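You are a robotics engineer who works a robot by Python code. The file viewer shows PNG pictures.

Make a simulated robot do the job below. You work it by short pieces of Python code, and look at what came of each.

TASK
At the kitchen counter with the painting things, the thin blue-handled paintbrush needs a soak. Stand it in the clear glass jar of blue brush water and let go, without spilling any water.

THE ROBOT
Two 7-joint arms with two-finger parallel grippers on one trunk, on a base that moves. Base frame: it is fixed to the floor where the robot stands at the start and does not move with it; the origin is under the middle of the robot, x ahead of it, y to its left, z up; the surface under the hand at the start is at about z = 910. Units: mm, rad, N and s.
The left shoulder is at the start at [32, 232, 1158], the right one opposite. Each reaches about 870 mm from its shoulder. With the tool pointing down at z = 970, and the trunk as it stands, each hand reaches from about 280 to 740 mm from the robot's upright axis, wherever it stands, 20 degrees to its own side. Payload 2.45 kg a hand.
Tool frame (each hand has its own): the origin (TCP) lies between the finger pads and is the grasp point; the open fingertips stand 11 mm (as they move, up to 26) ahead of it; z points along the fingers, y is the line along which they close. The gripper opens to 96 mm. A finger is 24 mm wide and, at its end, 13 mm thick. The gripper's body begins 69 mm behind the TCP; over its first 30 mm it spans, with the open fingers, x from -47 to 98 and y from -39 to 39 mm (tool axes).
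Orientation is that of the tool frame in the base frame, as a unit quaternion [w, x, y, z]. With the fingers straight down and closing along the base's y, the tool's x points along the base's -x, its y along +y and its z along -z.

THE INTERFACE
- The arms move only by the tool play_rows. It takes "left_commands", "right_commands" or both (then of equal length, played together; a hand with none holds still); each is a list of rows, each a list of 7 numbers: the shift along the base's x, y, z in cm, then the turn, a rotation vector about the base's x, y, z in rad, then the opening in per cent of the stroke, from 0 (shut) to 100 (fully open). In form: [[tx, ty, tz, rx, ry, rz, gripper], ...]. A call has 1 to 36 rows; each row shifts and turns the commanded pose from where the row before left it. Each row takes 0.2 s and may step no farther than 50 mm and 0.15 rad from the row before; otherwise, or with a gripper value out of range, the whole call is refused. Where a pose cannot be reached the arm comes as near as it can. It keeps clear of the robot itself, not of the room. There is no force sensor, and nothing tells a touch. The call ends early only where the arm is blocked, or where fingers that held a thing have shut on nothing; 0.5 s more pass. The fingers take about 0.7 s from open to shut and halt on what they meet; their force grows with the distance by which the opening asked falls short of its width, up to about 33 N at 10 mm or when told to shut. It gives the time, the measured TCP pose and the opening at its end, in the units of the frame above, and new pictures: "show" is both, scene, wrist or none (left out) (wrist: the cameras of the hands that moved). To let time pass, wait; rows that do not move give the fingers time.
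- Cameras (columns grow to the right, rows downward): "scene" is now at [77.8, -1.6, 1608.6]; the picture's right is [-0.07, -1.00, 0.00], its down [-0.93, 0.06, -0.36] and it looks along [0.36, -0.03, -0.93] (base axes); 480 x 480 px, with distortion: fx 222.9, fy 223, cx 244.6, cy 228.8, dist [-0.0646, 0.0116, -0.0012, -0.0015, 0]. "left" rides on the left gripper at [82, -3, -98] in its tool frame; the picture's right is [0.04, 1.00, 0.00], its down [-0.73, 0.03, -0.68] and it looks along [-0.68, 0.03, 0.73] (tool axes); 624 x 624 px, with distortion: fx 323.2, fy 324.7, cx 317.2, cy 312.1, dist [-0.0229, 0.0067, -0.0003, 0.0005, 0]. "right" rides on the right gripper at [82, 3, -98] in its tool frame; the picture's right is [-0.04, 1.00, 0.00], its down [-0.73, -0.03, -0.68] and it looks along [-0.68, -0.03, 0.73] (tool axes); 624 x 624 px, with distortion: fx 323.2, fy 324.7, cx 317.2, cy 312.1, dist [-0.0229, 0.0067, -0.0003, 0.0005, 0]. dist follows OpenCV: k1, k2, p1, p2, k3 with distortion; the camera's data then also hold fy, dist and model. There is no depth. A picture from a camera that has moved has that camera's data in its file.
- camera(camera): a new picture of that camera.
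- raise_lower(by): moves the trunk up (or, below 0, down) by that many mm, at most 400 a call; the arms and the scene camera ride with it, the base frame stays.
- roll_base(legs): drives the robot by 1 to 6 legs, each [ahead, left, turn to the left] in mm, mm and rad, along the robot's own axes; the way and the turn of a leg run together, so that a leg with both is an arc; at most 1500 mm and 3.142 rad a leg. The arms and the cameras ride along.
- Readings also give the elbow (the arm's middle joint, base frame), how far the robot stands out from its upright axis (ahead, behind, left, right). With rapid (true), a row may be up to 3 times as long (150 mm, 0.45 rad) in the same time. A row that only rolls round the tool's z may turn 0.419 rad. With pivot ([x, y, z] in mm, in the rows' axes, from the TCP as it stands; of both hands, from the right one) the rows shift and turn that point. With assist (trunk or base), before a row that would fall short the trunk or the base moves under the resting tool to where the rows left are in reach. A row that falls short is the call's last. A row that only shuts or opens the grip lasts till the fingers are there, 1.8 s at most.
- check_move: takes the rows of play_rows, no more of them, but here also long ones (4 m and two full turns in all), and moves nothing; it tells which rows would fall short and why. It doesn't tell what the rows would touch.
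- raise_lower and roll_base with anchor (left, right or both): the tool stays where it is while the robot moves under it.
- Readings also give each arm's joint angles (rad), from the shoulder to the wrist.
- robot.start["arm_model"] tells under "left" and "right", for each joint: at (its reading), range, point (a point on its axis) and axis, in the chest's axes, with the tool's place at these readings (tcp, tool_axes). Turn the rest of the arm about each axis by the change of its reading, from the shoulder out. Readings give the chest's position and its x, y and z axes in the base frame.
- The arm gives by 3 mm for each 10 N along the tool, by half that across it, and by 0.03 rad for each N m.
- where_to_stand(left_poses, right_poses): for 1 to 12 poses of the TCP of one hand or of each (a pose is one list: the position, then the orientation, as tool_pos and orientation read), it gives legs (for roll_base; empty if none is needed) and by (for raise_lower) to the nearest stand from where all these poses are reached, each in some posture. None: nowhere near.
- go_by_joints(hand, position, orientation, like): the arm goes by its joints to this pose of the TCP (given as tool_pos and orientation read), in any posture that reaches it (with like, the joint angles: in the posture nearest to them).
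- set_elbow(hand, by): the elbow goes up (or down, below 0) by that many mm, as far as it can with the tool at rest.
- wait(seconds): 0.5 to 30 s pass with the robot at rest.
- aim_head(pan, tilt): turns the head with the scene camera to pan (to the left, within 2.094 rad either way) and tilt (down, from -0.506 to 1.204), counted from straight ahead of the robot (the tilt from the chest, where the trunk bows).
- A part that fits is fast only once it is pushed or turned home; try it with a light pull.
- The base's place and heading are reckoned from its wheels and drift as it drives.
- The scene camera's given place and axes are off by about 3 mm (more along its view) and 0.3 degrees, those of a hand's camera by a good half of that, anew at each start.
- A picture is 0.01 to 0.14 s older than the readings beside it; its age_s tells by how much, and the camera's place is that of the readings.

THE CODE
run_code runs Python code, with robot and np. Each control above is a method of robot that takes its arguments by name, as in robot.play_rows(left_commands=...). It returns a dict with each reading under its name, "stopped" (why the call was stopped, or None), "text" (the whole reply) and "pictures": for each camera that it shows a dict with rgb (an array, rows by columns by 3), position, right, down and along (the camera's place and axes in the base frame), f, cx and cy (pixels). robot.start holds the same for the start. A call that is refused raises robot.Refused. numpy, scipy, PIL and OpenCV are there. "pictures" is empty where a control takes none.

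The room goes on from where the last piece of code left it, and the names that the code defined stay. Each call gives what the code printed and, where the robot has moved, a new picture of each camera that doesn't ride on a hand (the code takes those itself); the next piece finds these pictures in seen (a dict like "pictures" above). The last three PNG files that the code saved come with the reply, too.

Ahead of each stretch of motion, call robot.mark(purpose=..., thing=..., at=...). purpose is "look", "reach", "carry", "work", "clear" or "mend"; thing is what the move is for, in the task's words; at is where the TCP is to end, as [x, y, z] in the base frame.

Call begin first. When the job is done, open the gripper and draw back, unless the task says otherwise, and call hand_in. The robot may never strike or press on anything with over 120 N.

Request:
begin()

```text
The code runs in /workdir/runs/start0.
time: 0.0
left_tool_pos: [513.7, 308.1, 1133.9]
left_orientation: [-0.001, 0.0, 1.0, -0.001]
left_opening: 95.9
left_joint angles: [1.778, 0.855, -1.243, 1.538, -1.478, 2.012, -2.421]
left_elbow: [275.2, 469.9, 1204.1]
right_tool_pos: [310.2, -49.9, 1203.7]
right_orientation: [0.0, 0.001, 1.0, 0.0]
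right_opening: 95.8
right_joint angles: [2.026, 0.419, -1.178, 1.977, -0.99, 1.894, -1.41]
right_elbow: [327.3, -343.5, 1293.5]
trunk travel left (down, up): [-326.0, 240.0]
robot x, y, heading: [-1.2, 0.1, 0.005]
stands out: [567.0, 276.0, 551.0, 415.0]
chest position: [16.7, 1.1, 1159.2]
chest axes: [[0.9982, -0.0001, -0.0598], [0.0, 1.0, -0.0014], [0.0598, 0.0014, 0.9982]]
head pan, tilt: [-0.07, 1.201]
at 0 s; pictures: scene
```

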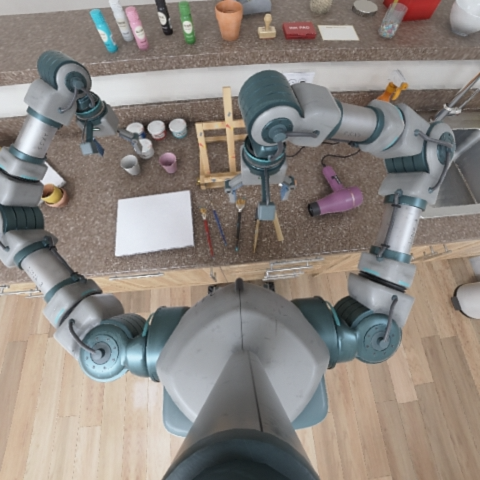

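```python
from PIL import Image
import cv2
def save(p,name,crop=None,s=1):
    im=Image.fromarray(p['rgb'])
    if crop: im=im.crop(crop)
    im=im.resize((int(im.width*s),int(im.height*s)),Image.LANCZOS)
    im.save(name)
S0=robot.camera(camera='scene')['pictures']['scene']
L0=robot.camera(camera='left')['pictures']['left']
R0=robot.camera(camera='right')['pictures']['right']
save(S0,'s.png',(0,0,480,300),3)
save(L0,'l.png',None,1.6)
save(R0,'r.png',None,1.6)
for p in (S0,L0,R0): print({k:v for k,v in p.items() if k!='rgb'})
print(robot.start['arm_model'])
```

```text
{'position': array([ 7.7800e+01, -1.6000e+00,  1.6086e+03]), 'right': array([-0.07  , -0.9975,  0.0017]), 'down': array([-0.9312,  0.0648, -0.3586]), 'along': array([ 0.3577, -0.0267, -0.9335]), 'f': 222.9, 'cx': 244.6, 'cy': 228.8, 'fy': 223.0, 'dist': array([-0.0646,  0.0116, -0.0012, -0.0015,  0.    ]), 'model': 'radial', 'age_s': 0.019}
{'position': array([ 431.7,  306.1, 1232.2]), 'right': array([-0.04  ,  0.9992, -0.0016]), 'down': array([0.733 , 0.0305, 0.6795]), 'along': array([ 0.679 ,  0.0259, -0.7337]), 'f': 323.2, 'cx': 317.2, 'cy': 312.1, 'fy': 324.7, 'dist': array([-0.0229,  0.0067, -0.0003,  0.0005,  0.    ]), 'model': 'radial', 'age_s': 0.018}
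{'position': array([ 229.8,  -46.3, 1300.3]), 'right': array([ 0.0422,  0.9991, -0.0032]), 'down': array([ 0.735 , -0.0289,  0.6775]), 'along': array([ 0.6768, -0.031 , -0.7355]), 'f': 323.2, 'cx': 317.2, 'cy': 312.1, 'fy': 324.7, 'dist': array([-0.0229,  0.0067, -0.0003,  0.0005,  0.    ]), 'model': 'radial', 'age_s': 0.045}
{'left': {'at': [1.77867, 0.85556, -1.24337, 1.53816, -1.47882, 2.01236, -2.42077], 'range': [[-1.15192, 2.96706], [-0.40143, 2.56563], [-2.56563, 2.56563], [0.03491, 2.51327], [-2.86234, 2.86234], [-2.00713, 2.00713], [-3.00197, 3.00197]], 'point': [[15.2, 159.8, 1.3], [15.2, 230.7, 1.4], [81.2, 308.5, 15.7], [254.4, 470.9, 63.2], [339.3, 434.0, 114.4], [479.8, 305.5, 215.3], [483.2, 305.6, 160.4]], 'axis': [[0.0001, -1.0, -0.0014], [-0.2103, -0.0014, 0.9776], [-0.641, -0.7548, -0.139], [0.4365, -0.2096, -0.8749], [-0.6519, 0.5966, -0.4682], [0.6576, 0.7521, 0.0428], [-0.0629, -0.0019, 0.998]], 'slides': [False, False, False, False, False, False, False], 'tcp': [492.7, 305.8, 9.1], 'tool_axes': [[-0.998, -0.0014, -0.0629], [-0.0015, 1.0, 0.0018], [0.0629, 0.0019, -0.998]]}, 'right': {'at': [2.02633, 0.41923, -1.1781, 1.97711, -0.98925, 1.89403, -1.41058], 'range': [[-1.15192, 2.96706], [-0.40143, 2.56563], [-2.56563, 2.56563], [0.03491, 2.51327], [-2.86234, 2.86234], [-2.00713, 2.00713], [-3.00197, 3.00197]], 'point': [[15.2, -163.1, 0.8], [15.2, -234.0, 0.7], [99.5, -276.0, 42.4], [301.3, -348.3, 155.1], [308.9, -254.7, 204.0], [272.3, -53.1, 270.6], [275.8, -53.0, 215.7]], 'axis': [[0.0001, -1.0, -0.0014], [0.4436, 0.0013, -0.8962], [0.8187, -0.4076, 0.4046], [-0.5494, -0.3507, 0.7584], [-0.17, 0.9356, 0.3095], [-0.9854, -0.1583, -0.0627], [0.0631, 0.002, -0.998]], 'slides': [False, False, False, False, False, False, False], 'tcp': [285.4, -52.7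, 64.4], 'tool_axes': [[-0.998, 0.0012, -0.0631], [0.0011, 1.0, 0.0021], [0.0631, 0.002, -0.998]]}}
at 0 s; pictures: s.png, l.png, r.png
```

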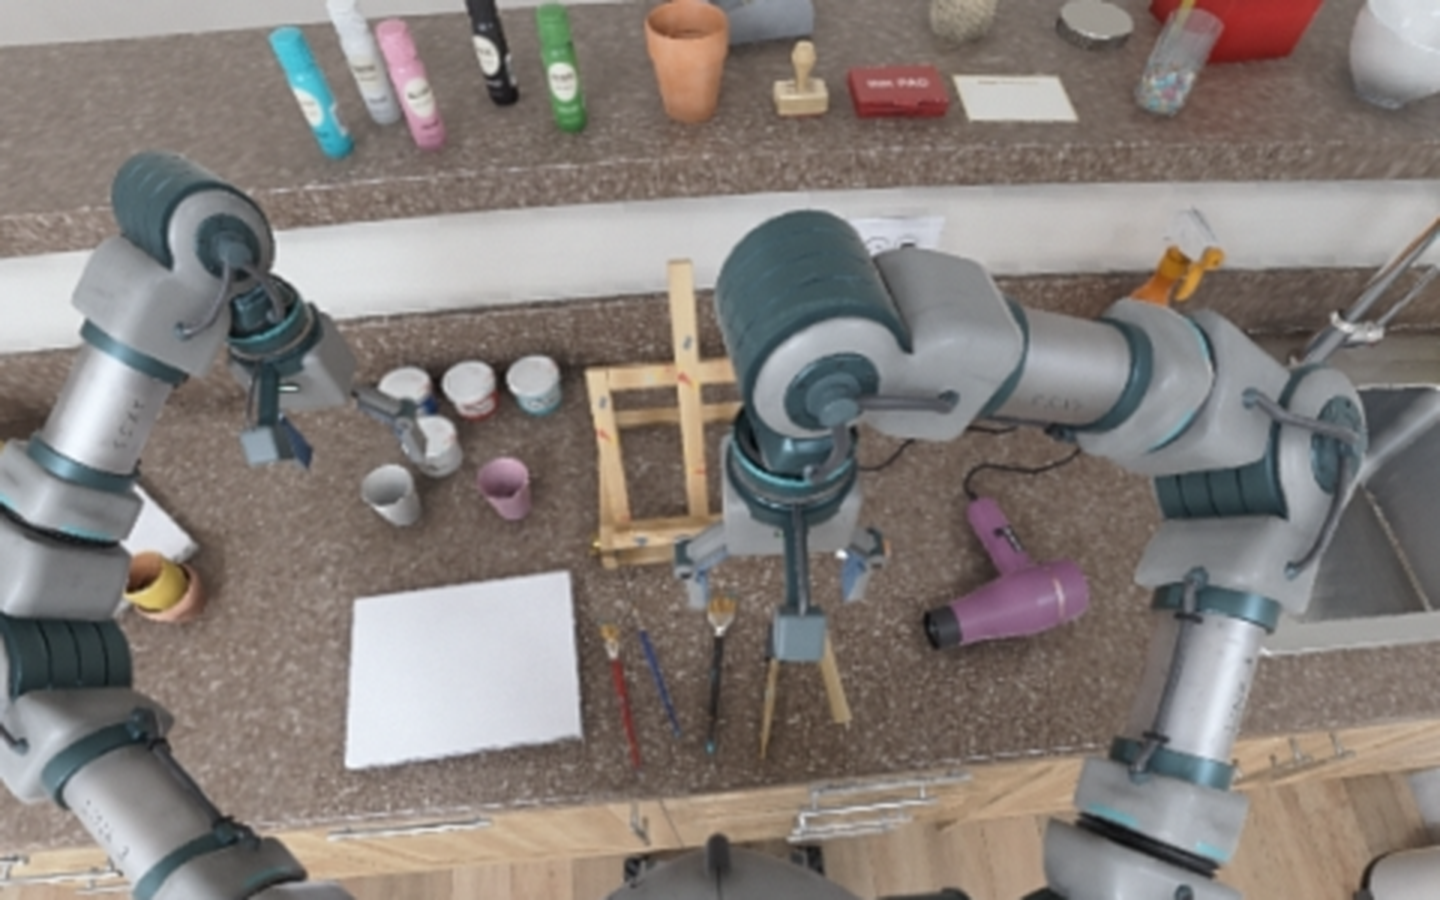

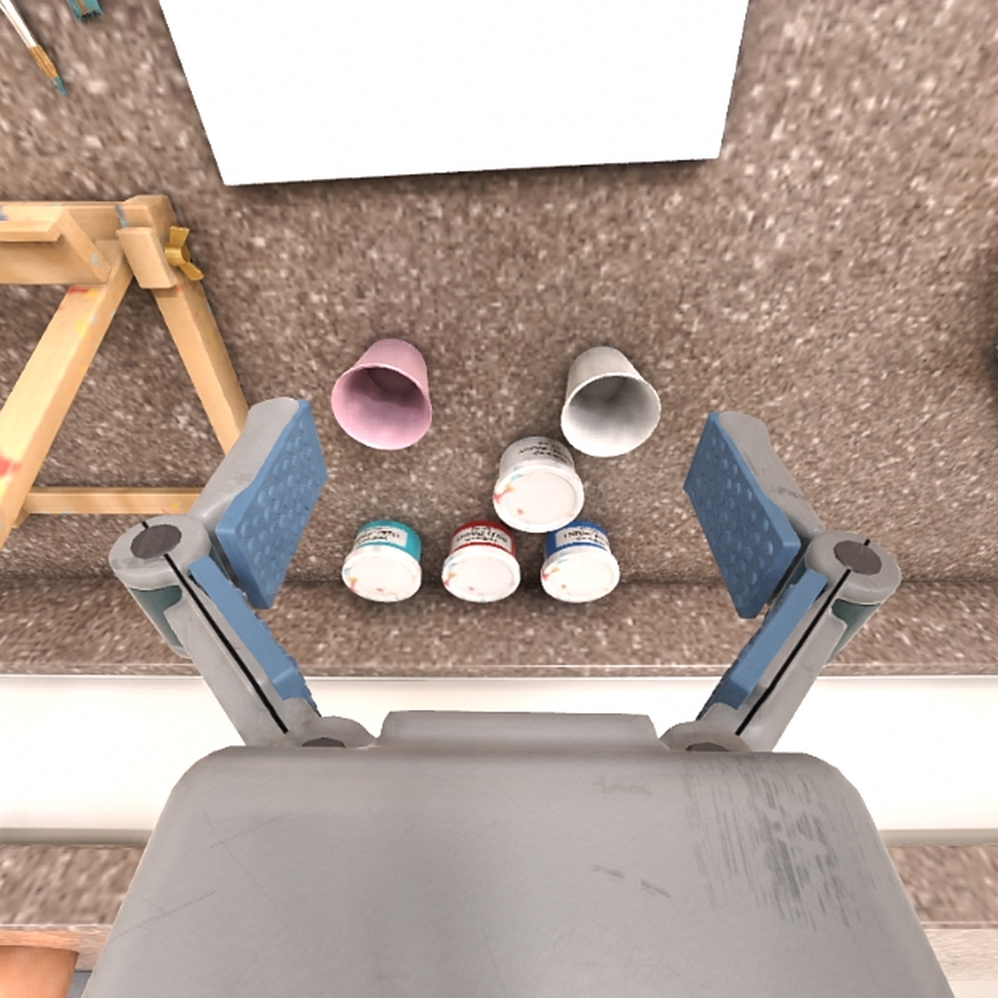

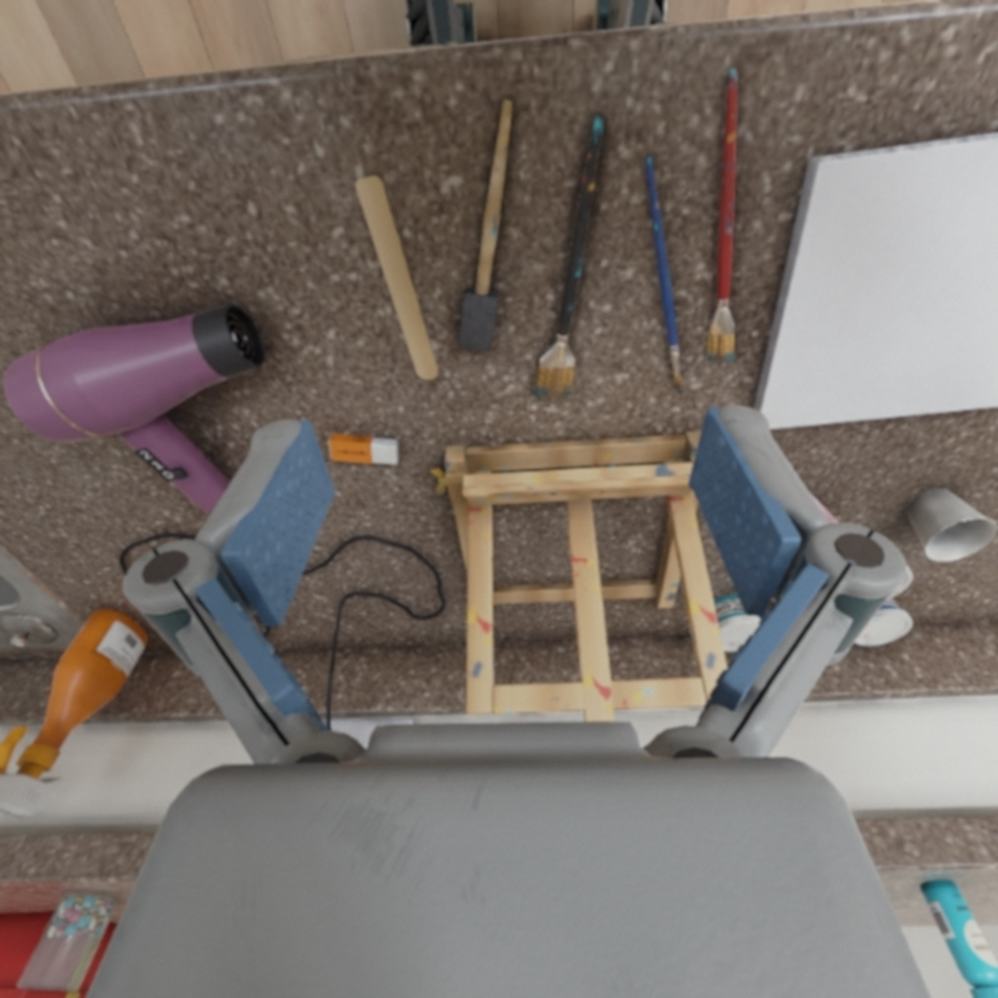

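```python
save(S0,'s.png',(0,60,160,280),6)
save(S0,'s2.png',(320,0,480,260),5)
save(L0,'l.png',(500,50,624,400),3)
```

```text
at 0 s; pictures: s.png, s2.png, l.png
```

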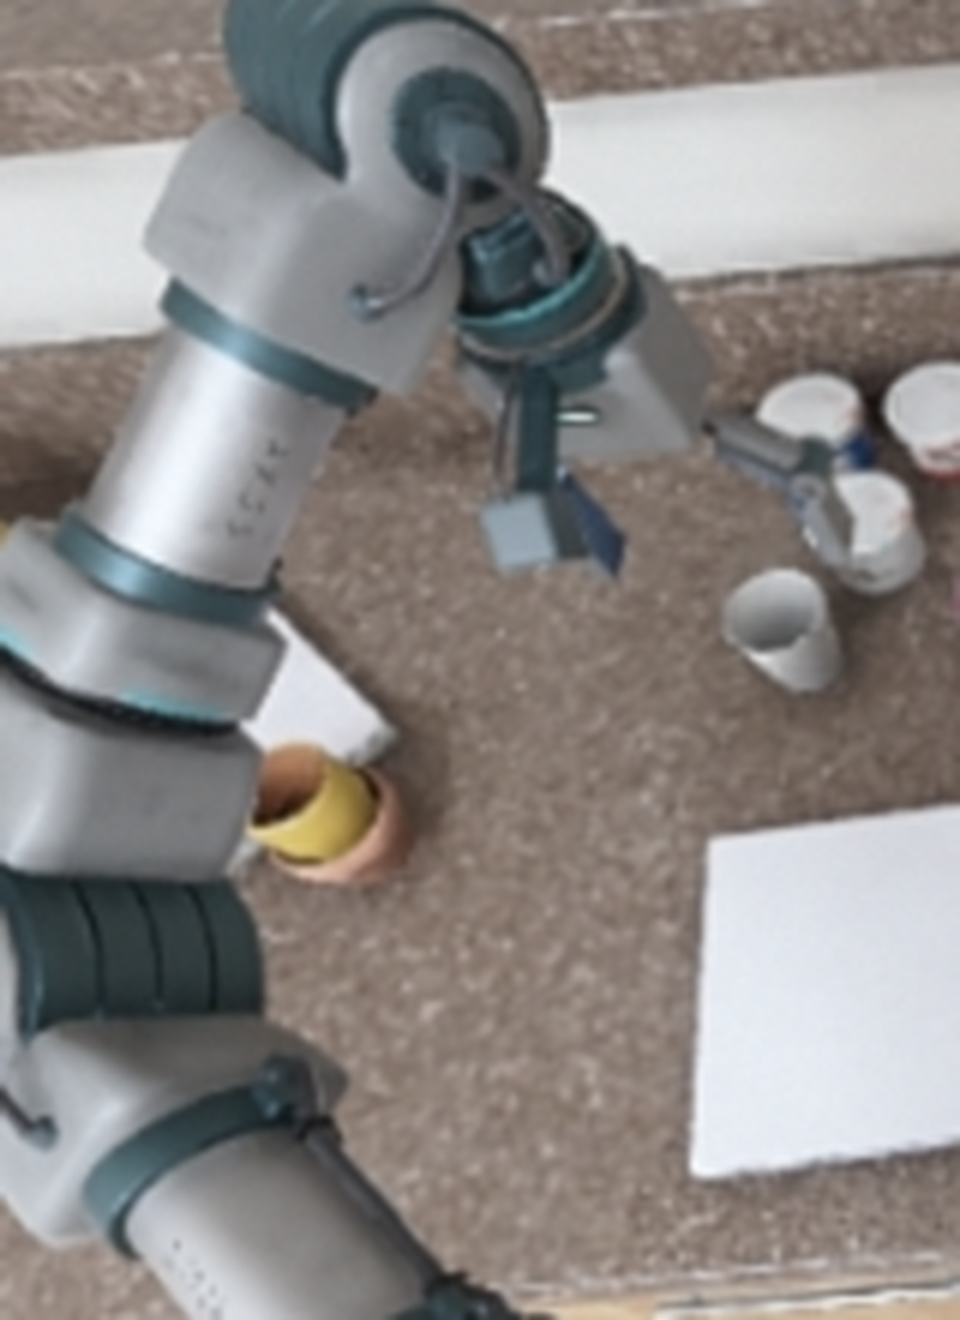

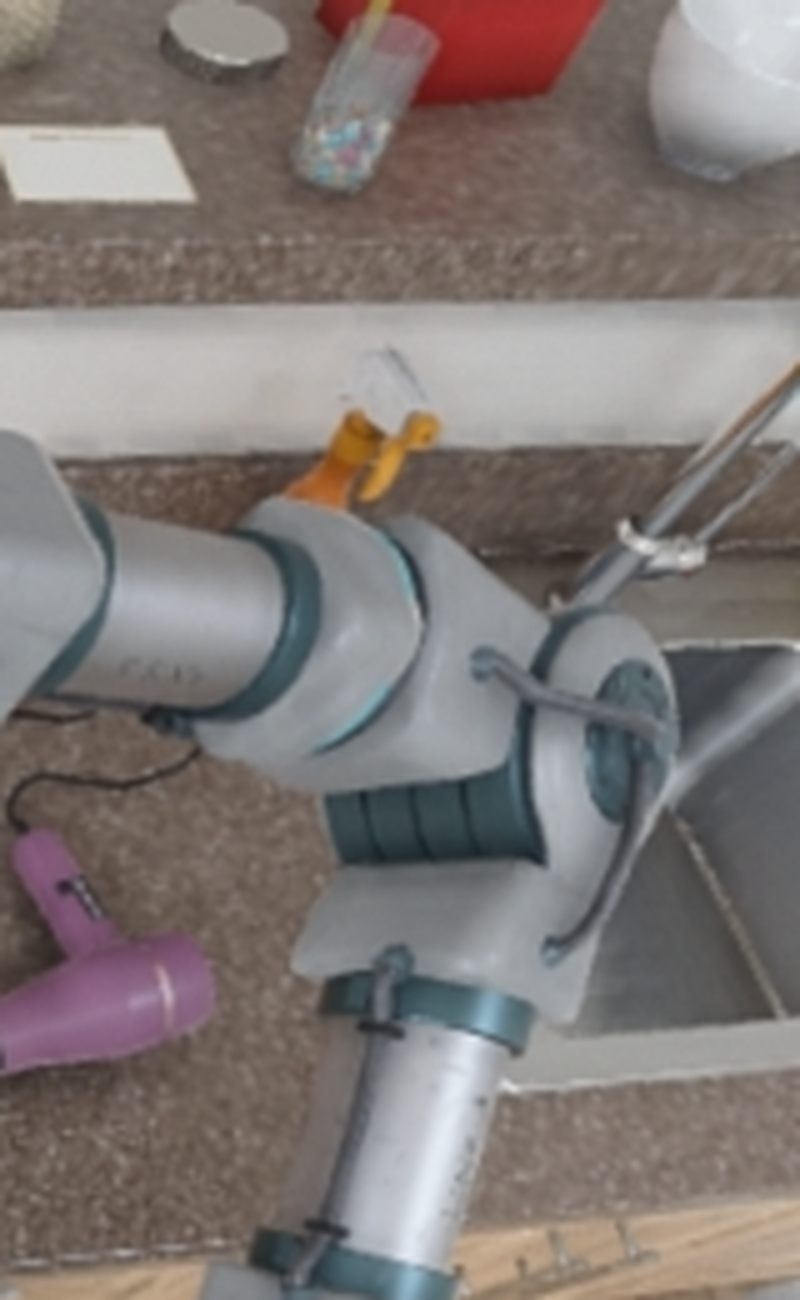

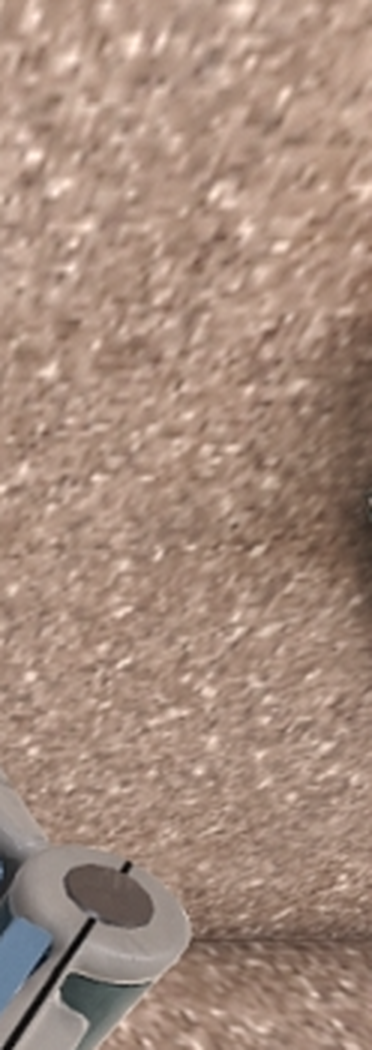

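```python
robot.mark(purpose='look',thing='clear glass jar of blue brush water',at=[513.7,308.1,1133.9])
r=robot.aim_head(pan=0.7,tilt=0.8)
S1=r['pictures']['scene']; print(r['text'])
save(S1,'s.png',None,2.5)
```

```text
time: 1.5
left_tool_pos: [514.0, 308.4, 1134.1]
left_orientation: [-0.001, 0.0, 1.0, -0.001]
left_opening: 95.9
left_joint angles: [1.778, 0.855, -1.243, 1.536, -1.478, 2.012, -2.423]
left_elbow: [272.4, 473.2, 1205.2]
right_tool_pos: [310.4, -49.6, 1203.4]
right_orientation: [-0.001, 0.001, 1.0, -0.001]
right_opening: 95.8
right_joint angles: [2.026, 0.419, -1.18, 1.976, -0.99, 1.895, -1.412]
right_elbow: [327.4, -345.3, 1296.5]
trunk travel left (down, up): [-326.0, 240.0]
robot x, y, heading: [-1.2, 0.1, 0.005]
stands out: [568.0, 276.0, 551.0, 414.0]
chest position: [16.7, 1.2, 1159.2]
chest axes: [[0.9982, -0.0001, -0.0598], [0.0, 1.0, -0.0015], [0.0598, 0.0015, 0.9982]]
head pan, tilt: [0.698, 0.799]
at 2 s; pictures: scene, s.png
```

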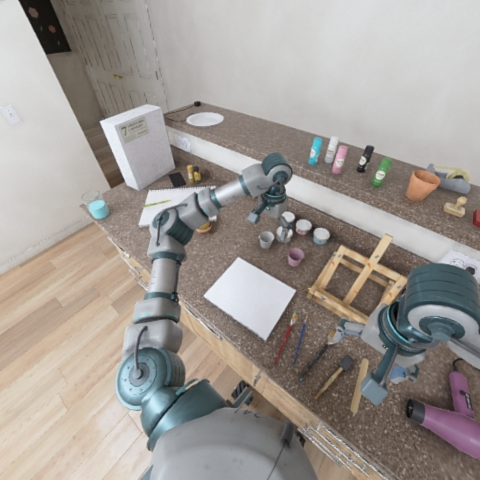

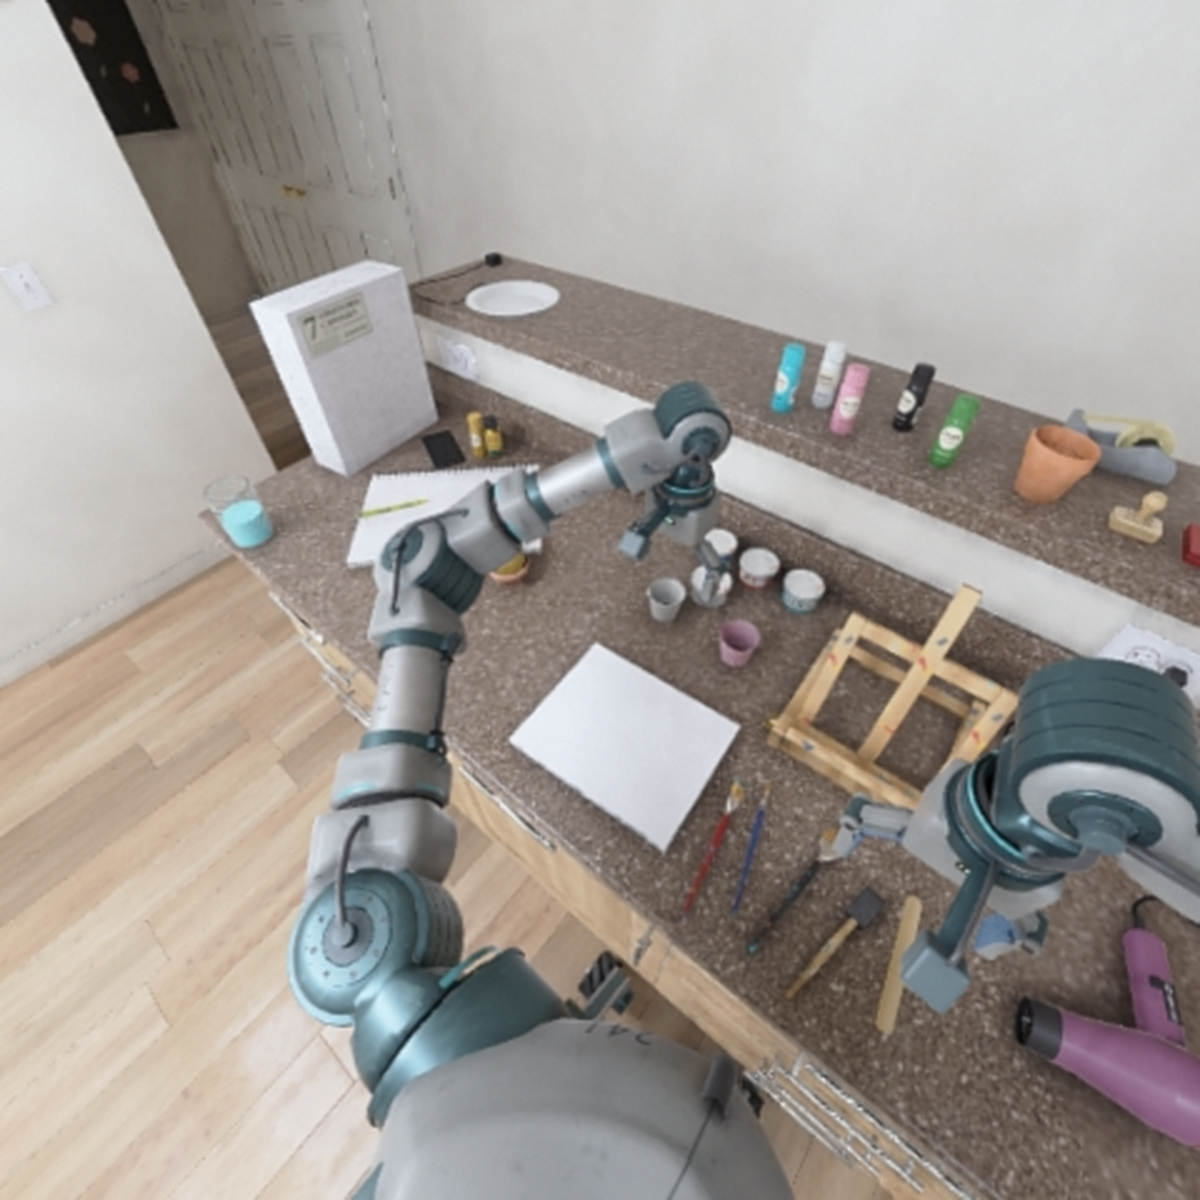

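```python
def ray(p,u,v):
    K=np.array([[p['f'],0,p['cx']],[0,p.get('fy',p['f']),p['cy']],[0,0,1]])
    n=cv2.undistortPointsIter(np.array([[[u,v]]],float),K,np.array(p['dist'],float),None,None,(3,50,1e-9))[0,0]
    d=p['right']*n[0]+p['down']*n[1]+p['along']
    return d/np.linalg.norm(d)
def onz(p,u,v,z):
    d=ray(p,u,v); return p['position']+d*(z-p['position'][2])/d[2]
def proj(p,X):
    X=np.atleast_2d(np.array(X,float))-p['position']
    c=np.stack([X@p['right'],X@p['down'],X@p['along']],1)
    K=np.array([[p['f'],0,p['cx']],[0,p.get('fy',p['f']),p['cy']],[0,0,1]])
    return cv2.projectPoints(c,np.zeros(3),np.zeros(3),K,np.array(p['dist'],float))[0][:,0]
def tri(obs):
    A=np.zeros((3,3));b=np.zeros(3)
    for p,u,v in obs:
        d=ray(p,u,v);M=np.eye(3)-np.outer(d,d);A+=M;b+=M@p['position']
    X=np.linalg.solve(A,b)
    return X,[np.round(proj(p,X)[0]-[u,v],1) for p,u,v in obs]
np.set_printoptions(precision=3,suppress=True)
print(onz(S1,100,213,910))
for q in [(80,207),(112,188),(180,292),(300,410),(380,474)]: print(q,onz(S1,*q,910))
print(onz(R0,650/1.6,157/1.6,913),onz(R0,681/1.6,388/1.6,913))
print(onz(S0,679/3,736/3,913),onz(S0,645/3,632/3,913))
save(S1,'s.png',(65,175,135,235),14)
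save(R0,'r.png',(320,30,480,270),5)
save(S1,'s2.png',(260,295,360,395),10)
```

```text
[ 240.118 1128.645  910.   ]
(80, 207) [ 192.193 1259.216  910.   ]
(112, 188) [ 383.911 1285.152  910.   ]
(180, 292) [230.087 480.522 910.   ]
(300, 410) [210.285 -27.45  910.   ]
(380, 474) [ 221.515 -235.12   910.   ]
[294.953  40.444 913.   ] [463.797  90.372 913.   ]
[291.015  41.787 913.   ] [418.291  75.748 913.   ]
at 2 s; pictures: s.png, r.png, s2.png
```

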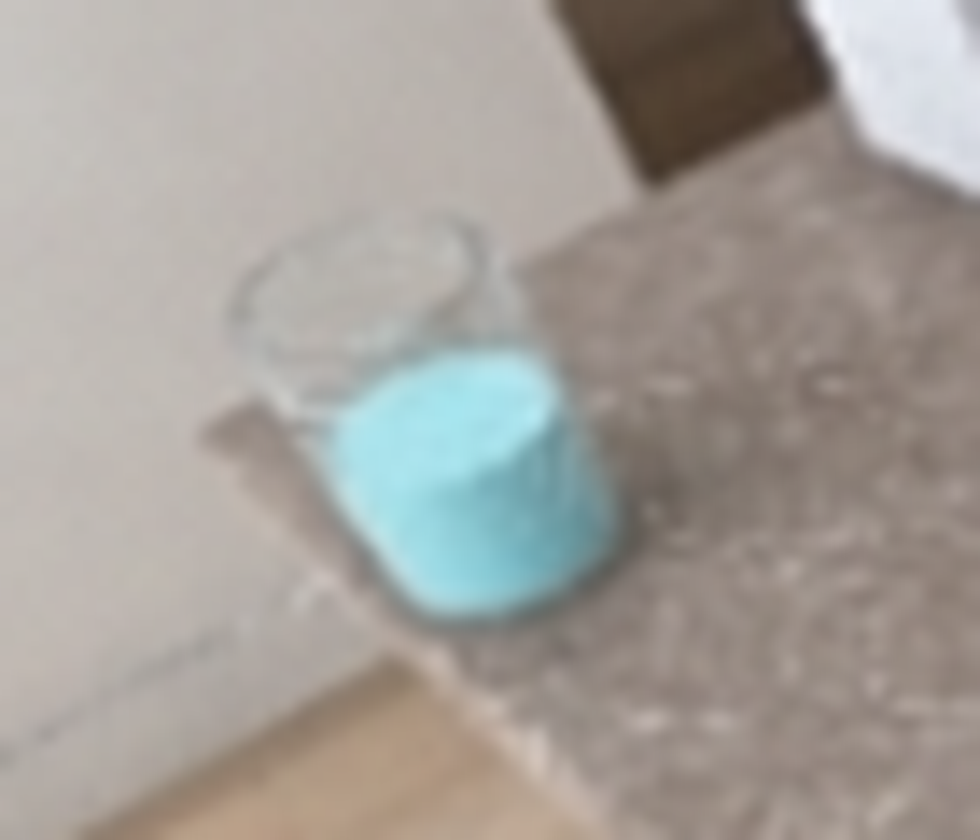

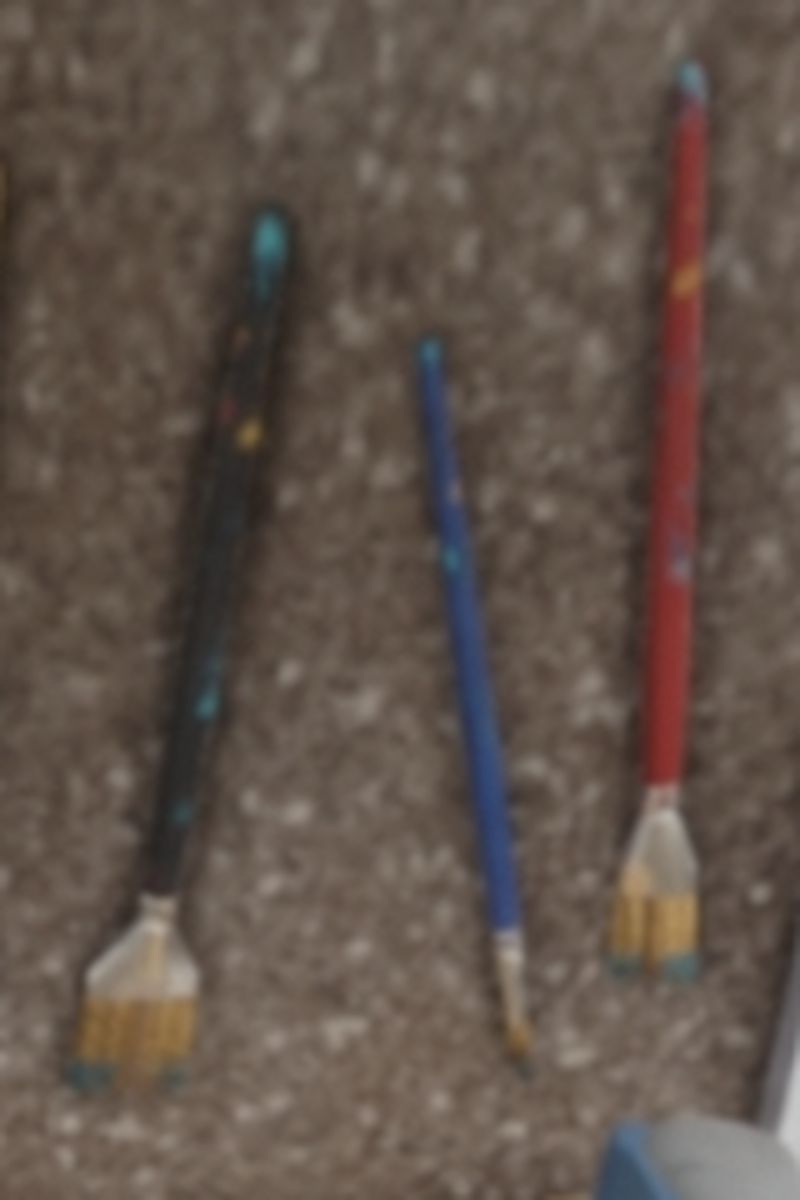

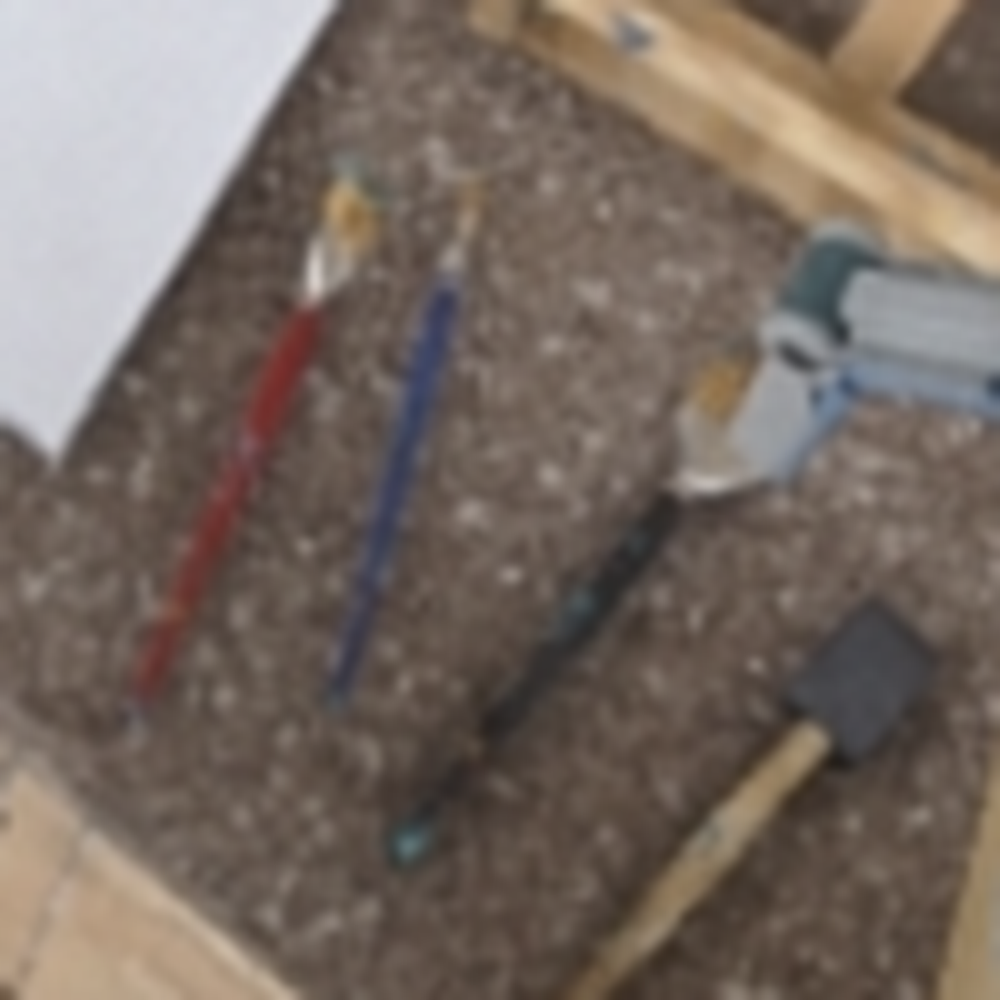

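```python
h=.5
print('end',tri([(R0,406-h,98-h),(S1,293.5-h,366-h)]))
print('fer',tri([(R0,421.4-h,216-h),(S1,304.8-h,323.7-h)]))
print('tip',tri([(R0,425.2-h,245.6-h),(L0,66/1.6-h,96/1.6-h)]))
print('black end',tri([(R0,320+268/5-h,30+240/5-h),(S1,260+40.8-h,295+84.5-h)]))
print('canvas corner',tri([(L0,225/1.6-h,185/1.6-h),(S1,739/2.5-h,727/2.5-h),(S0,569/3-h,572/3-h)]))
for q in [(406,98),(421.4,216),(425.2,245.6)]: print(onz(R0,q[0]-h,q[1]-h,913))
print('edge')
for q in [(0,96),(400,47),(700,22),(940,2)]: print(onz(R0,q[0]/1.6,q[1]/1.6,905))
for q in [(200,515),(275,590),(370,678),(460,760),(650,925),(800,1050),(970,1195)]: print(onz(S1,q[0]/2.5,q[1]/2.5,905))
print('wall')
for q in [(0,688),(120,618),(235,555)]: print(onz(S1,q[0]/2.5,q[1]/2.5,0))
print('backsplash')
for q in [(10,590),(990,585)]: print(onz(L0,q[0]/1.6,q[1]/1.6,910))
save(L0,'l.png',(0,0,160,130),6)
save(S0,'s.png',(140,240,380,460),4)
save(S1,'s2.png',(60,160,280,400),4.5)
```

```text
end (array([296.991,  44.507, 886.709]), [array([-0.6, -1.9]), array([ 0.1, -0.7])])
fer (array([427.288,  81.912, 898.17 ]), [array([ 0.6, -3. ]), array([ 0.8, -0.9])])
tip (array([465.333,  89.018, 915.877]), [array([ 0.2, -0.5]), array([-0.2,  0.9])])
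black end (array([278.837,   8.473, 887.086]), [array([-0.4, -0.7]), array([-0. , -0.3])])
canvas corner (array([495.152, 163.527, 928.608]), [array([ 1.3, -3.8]), array([ 1.1, -0.7]), array([-0.1,  0.4])])
[294.38   39.605 913.   ]
[424.094  77.166 913.   ]
[467.815  89.84  913.   ]
edge
[ 246.166 -360.851  905.   ]
[ 235.433 -110.531  905.   ]
[231.837  61.464 905.   ]
[228.796 193.208 905.   ]
[ 196.356 1276.005  905.   ]
[198.606 944.937 905.   ]
[205.973 649.363 905.   ]
[210.721 436.535 905.   ]
[219.642 111.276 905.   ]
[225.207 -79.558 905.   ]
[ 227.505 -253.759  905.   ]
wall
[-564.455 2378.315    0.   ]
[-146.288 2391.224    0.   ]
[ 324.292 2382.488    0.   ]
backsplash
[ 878.933 -193.212  910.   ]
[827.854 812.519 910.   ]
at 2 s; pictures: l.png, s.png, s2.png
```

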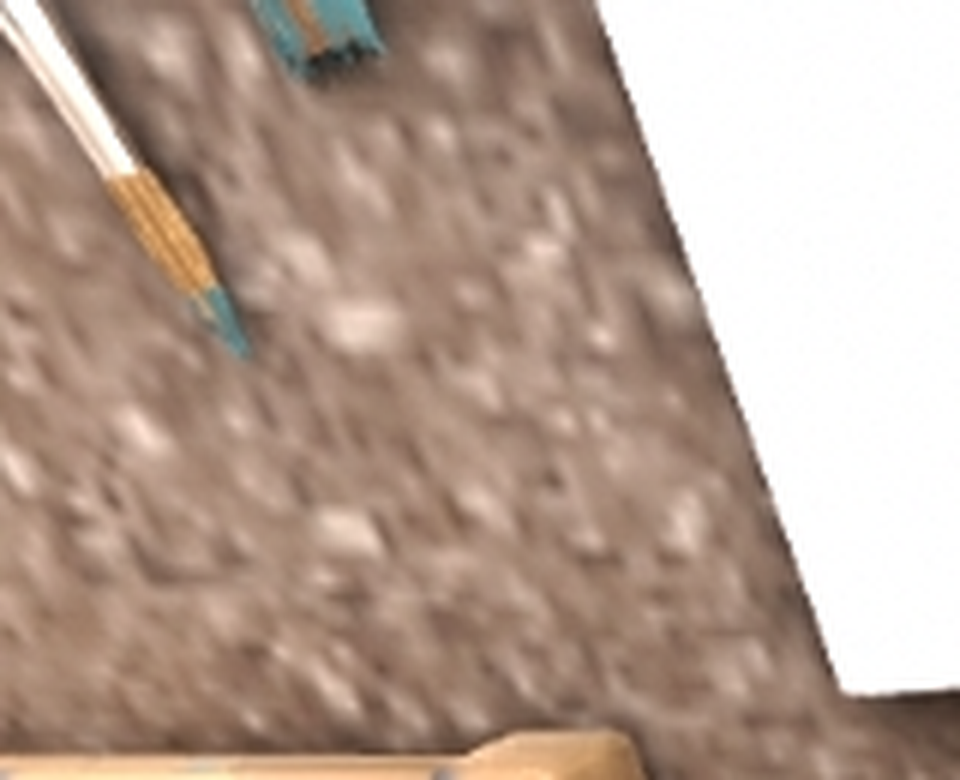

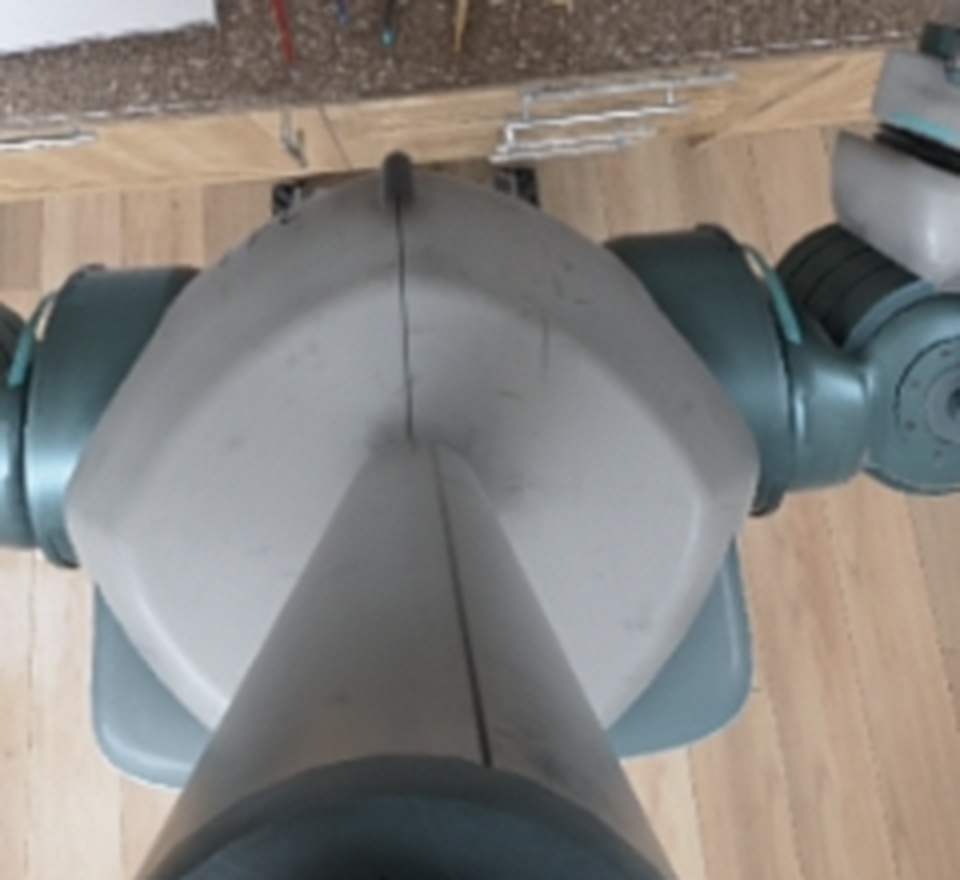

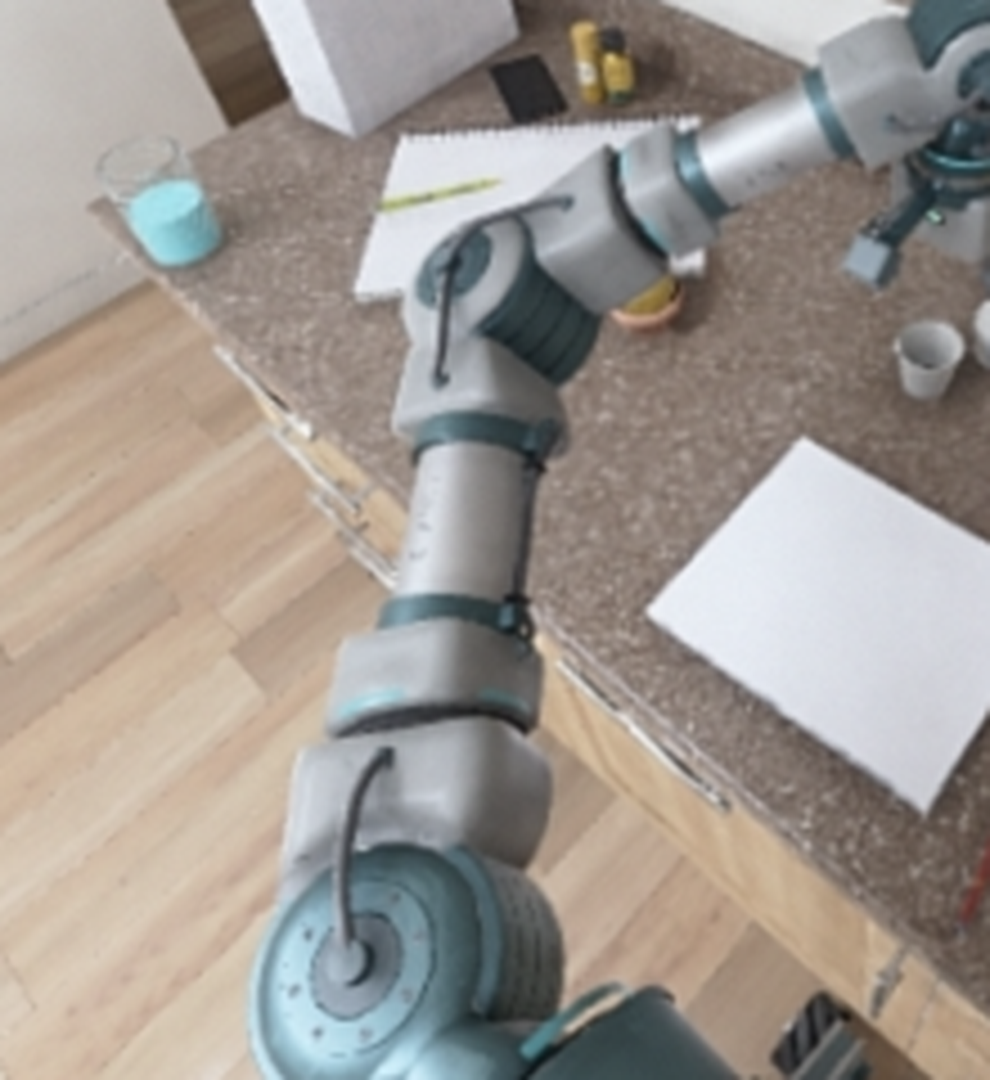

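```python
from scipy.optimize import least_squares
from scipy.spatial.transform import Rotation as Rot
def circ(c,r,z,n=360):
    a=np.linspace(0,2*np.pi,n); return np.stack([c[0]+r*np.cos(a),c[1]+r*np.sin(a),np.full(n,z)],1)
def dist_to(p,C,pts):
    P=proj(p,C); return np.array([np.min(np.linalg.norm(P-q,axis=1)) for q in pts])
f=lambda L:[np.array([65+a/14-.5,175+b/14-.5]) for a,b in L]
rim=f([(235,320),(265,260),(350,220),(440,215),(482,260),(420,330),(310,365)])
bot=f([(420,600),(480,620),(560,595),(618,530)])
s=least_squares(lambda x:np.r_[dist_to(S1,circ(x[:2],x[2],x[3]),rim),dist_to(S1,circ(x[:2],x[4],910),bot)],[245,1125,42,1020,42])
print(s.x,s.fun)
print('floor seen',[onz(S0,*q,0) for q in [(0,479),(150,479),(330,479)]],[onz(S1,*q,0) for q in [(0,479),(0,380),(140,479)]])
def Rq(q): return Rot.from_quat([q[1],q[2],q[3],q[0]])
def qR(R): x=R.as_quat(); return [x[3],x[0],x[1],x[2]]
Rdown=Rq([0,0,1,0])
Rg=Rot.from_rotvec([0,0,0.282])*Rdown
def Rfin(yaw,pitch):
    z=np.array([np.cos(yaw)*np.cos(pitch),np.sin(yaw)*np.cos(pitch),-np.sin(pitch)])
    x=np.array([np.cos(yaw)*np.sin(pitch),np.sin(yaw)*np.sin(pitch),np.cos(pitch)])
    return Rot.from_matrix(np.stack([x,np.cross(z,x),z],1))
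def longrows(p,R,wps):
    rows=[]
    for P,Q,g in wps:
        rows.append(list((np.array(P)-p)/10)+list((Q*R.inv()).as_rotvec())+[g]); p=np.array(P,float);R=Q
    return [[float(a) for a in q] for q in rows]
p0=np.array(r['right_tool_pos']);Q0=Rq(r['right_orientation'])
for yaw in (0.8,1.1,1.4):
    c=robot.check_move(right_commands=longrows(p0,Q0,[([318,46,1020],Rg,30),([318,46,936],Rg,30),([318,46,1080],Rg,0),([450,0,1230],Rfin(yaw,0.2),0),([470,30,1060],Rfin(yaw,0.4),0)]))
    print(yaw,c['text'])
```

```text
[ 241.899 1116.121   39.644 1027.819   34.673] [0.496 0.336 0.253 0.036 0.106 0.162 0.248 0.058 0.094 0.036 0.105]
floor seen [array([-749.195, 1456.92 ,    0.   ]), array([-796.287,  594.936,    0.   ]), array([-871.41 , -430.551,   -0.   ])] [array([-873.46 ,  880.204,    0.   ]), array([-769.359, 1405.306,    0.   ]), array([-405.074,  337.997,    0.   ])]
0.8 every row is in reach
1.1 every row is in reach
1.4 every row is in reach
at 2 s; pictures: scene
```

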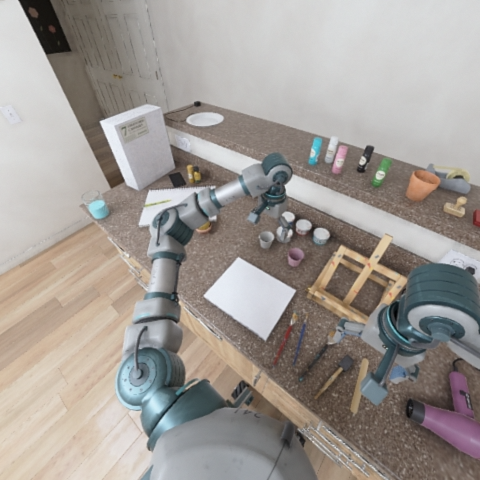

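```python
from scipy.spatial.transform import Slerp
def seg(p,R,g,P,Q,G,step=35,astep=0.11,nmin=2):
    p=np.array(p,float);P=np.array(P,float);rv=(Q*R.inv()).as_rotvec()
    n=max(nmin,int(np.ceil(1.3*max(np.linalg.norm(P-p)/step,np.linalg.norm(rv)/astep))))
    t=np.linspace(0,1,n+1); s=0.4*t+0.6*(3*t*t-2*t**3)
    return [[float(a) for a in list((P-p)*(s[i+1]-s[i])/10)+list(rv*(s[i+1]-s[i]))+[g+(G-g)*s[i+1]]] for i in range(n)]
def st(r):
    print('stopped',r['stopped'])
    for k in ('time','right_tool_pos','right_orientation','right_opening','right_joint angles','right_elbow','left_tool_pos','robot x, y, heading','stands out'): print(k,r.get(k))
robot.mark(purpose='reach',thing='thin blue-handled paintbrush',at=[318,46,936])
r=robot.play_rows(right_commands=seg(p0,Q0,100,[318,46,985],Rg,30),show='wrist')
st(r)
R1=robot.camera(camera='right')['pictures']['right']
save(R1,'r.png',None,1.8)
```

```text
stopped None
time 4.4
right_tool_pos [315.4, 44.9, 985.3]
right_orientation [0.002, -0.141, 0.99, 0.001]
right_opening 28.6
right_joint angles [1.787, 0.201, -1.602, 2.059, -1.438, 1.496, -1.571]
right_elbow [369.9, -272.0, 1214.8]
left_tool_pos [513.6, 308.1, 1133.8]
robot x, y, heading [-1.2, 0.1, 0.005]
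stands out [568.0, 276.0, 551.0, 330.0]
at 4 s; pictures: scene, r.png
```

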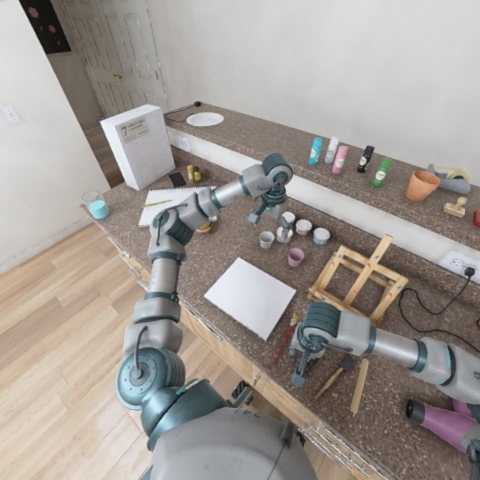

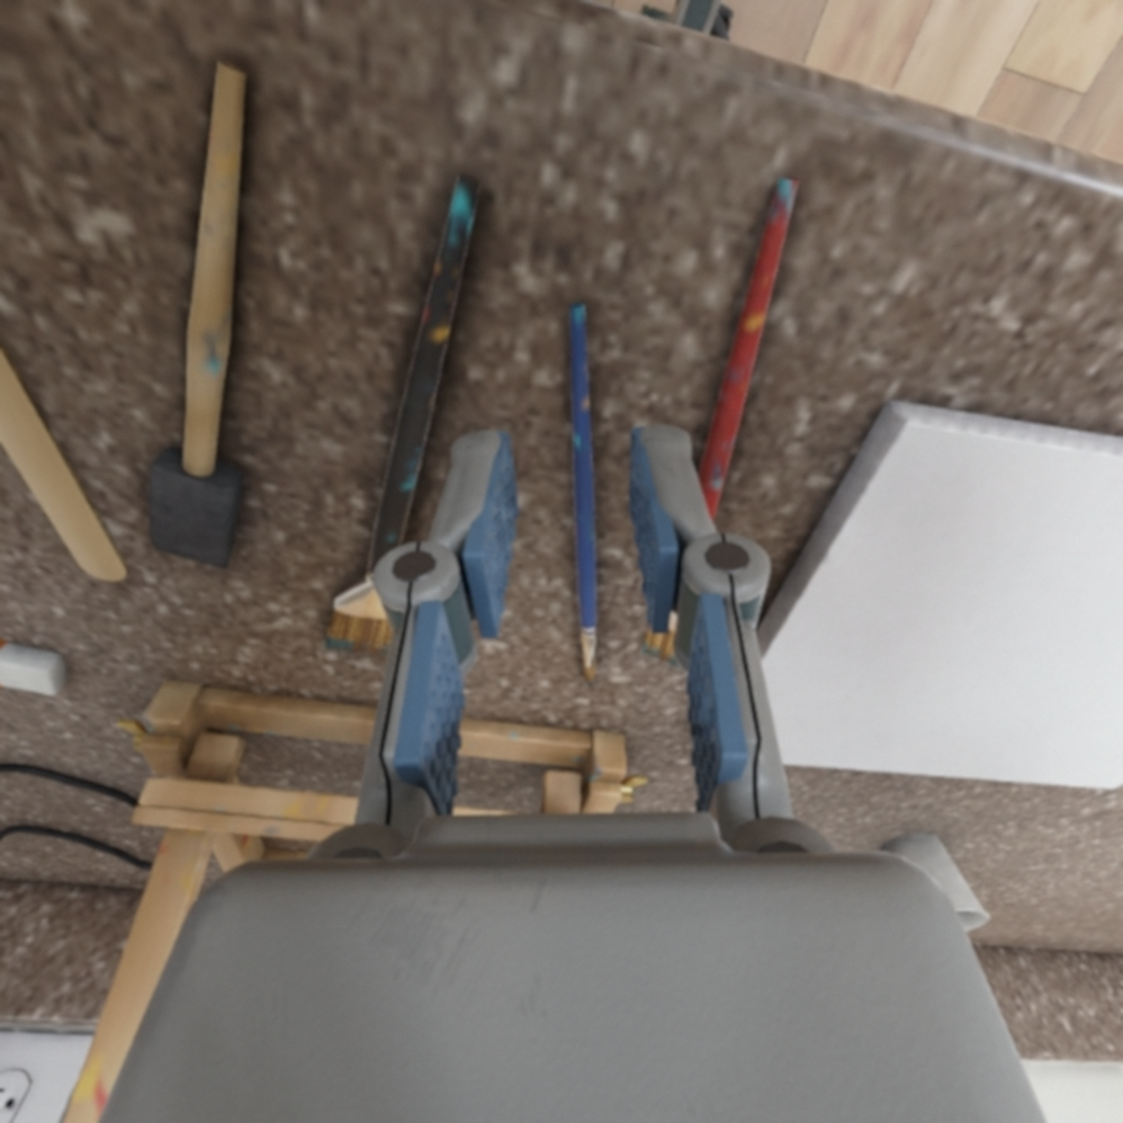

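```python
def ortho(p,z,xr,yr,res=1.0):
    xs=np.arange(*xr,res);ys=np.arange(*yr,res)
    X,Y=np.meshgrid(xs,ys,indexing='ij')
    P=proj(p,np.stack([X.ravel(),Y.ravel(),np.full(X.size,z)],1)).astype(np.float32)
    return cv2.remap(p['rgb'],P[:,0].reshape(X.shape),P[:,1].reshape(X.shape),cv2.INTER_CUBIC)
def hp(a):
    g=cv2.cvtColor(a,cv2.COLOR_RGB2GRAY).astype(np.float32); return cv2.GaussianBlur(g,(0,0),1.2)-cv2.GaussianBlur(g,(0,0),6)
for z in range(900,921,2):
    a=np.clip(hp(ortho(R0,z,(245,315),(-110,150))),-8,8);b=np.clip(hp(ortho(R1,z,(245,315),(-110,150))),-8,8)
    m=cv2.matchTemplate(a,b[6:-6,6:-6],cv2.TM_CCOEFF_NORMED); i=np.unravel_index(m.argmax(),m.shape)
    print(z,round(m[6,6],3),round(m.max(),3),np.array(i)-6)
print('end',tri([(R0,406-h,98-h),(R1,578/1.8-h,305/1.8-h)]))
print('fer',tri([(R0,421.4-h,216-h),(R1,589/1.8-h,627/1.8-h)]))
for q in [(578,305),(589,627),(591,686)]: print(onz(R1,q[0]/1.8-h,q[1]/1.8-h,913))
def toolcam(p,r):
    M=Rq(r['right_orientation']).as_matrix();o=dict(p)
    o['position']=M.T@(p['position']-np.array(r['right_tool_pos']))
    for k in('right','down','along'):o[k]=M.T@p[k]
    return o
T1=toolcam(R1,r);print(T1['position'],T1['along'])
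def onx(p,u,v,x):
    d=ray(p,u,v); return p['position']+d*(x-p['position'][0])/d[0]
for q,x in [((510,432),12),((632,428),12),((518,500),-12),((630,497),-12),((480,569),12),((662,564),12),((498,637),-12),((652,632),-12)]: print(q,onx(T1,q[0]/1.8-h,q[1]/1.8-h,x))
for q,x in [((310,421),12),((710,408),12),((336,490),-12),((691,480),-12)]: print('open',q,onx(T1,q[0]/1.6-h,q[1]/1.6-h,x))
save(R1,'r.png',(230,150,410,400),5)
```

```text
900 0.344 0.431 [-1  2]
902 0.437 0.505 [-1  1]
904 0.537 0.584 [-1  1]
906 0.638 0.658 [0 1]
908 0.725 0.725 [0 0]
910 0.784 0.784 [0 0]
912 0.802 0.802 [0 0]
914 0.779 0.779 [0 0]
916 0.716 0.764 [ 1 -1]
918 0.624 0.715 [ 1 -1]
920 0.525 0.634 [ 1 -1]
end (array([294.3  ,  39.502, 912.899]), [array([-0.1, -0.1]), array([0.2, 0.3])])
fer (array([422.064,  76.401, 917.202]), [array([0.4, 0. ]), array([-0.7, -0.2])])
[294.164  39.371 913.   ]
[426.946  78.335 913.   ]
[469.743  90.887 913.   ]
[ 80.46    1.365 -97.44 ] [-0.679 -0.028  0.734]
(510, 432) [ 12.    -15.838  21.302]
(632, 428) [12.    12.245 21.161]
(518, 500) [-12.    -16.885  27.532]
(630, 497) [-12.     12.884  27.277]
(480, 569) [ 12.    -17.392 -24.406]
(662, 564) [ 12.     13.978 -24.455]
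(498, 637) [-12.    -17.782 -19.471]
(652, 632) [-12.     14.078 -19.169]
open (310, 421) [ 12.    -49.381   6.483]
open (710, 408) [12.    45.988  6.304]
open (336, 490) [-12.    -49.982   8.548]
open (691, 480) [-12.     46.796   8.34 ]
at 4 s; pictures: r.png
```

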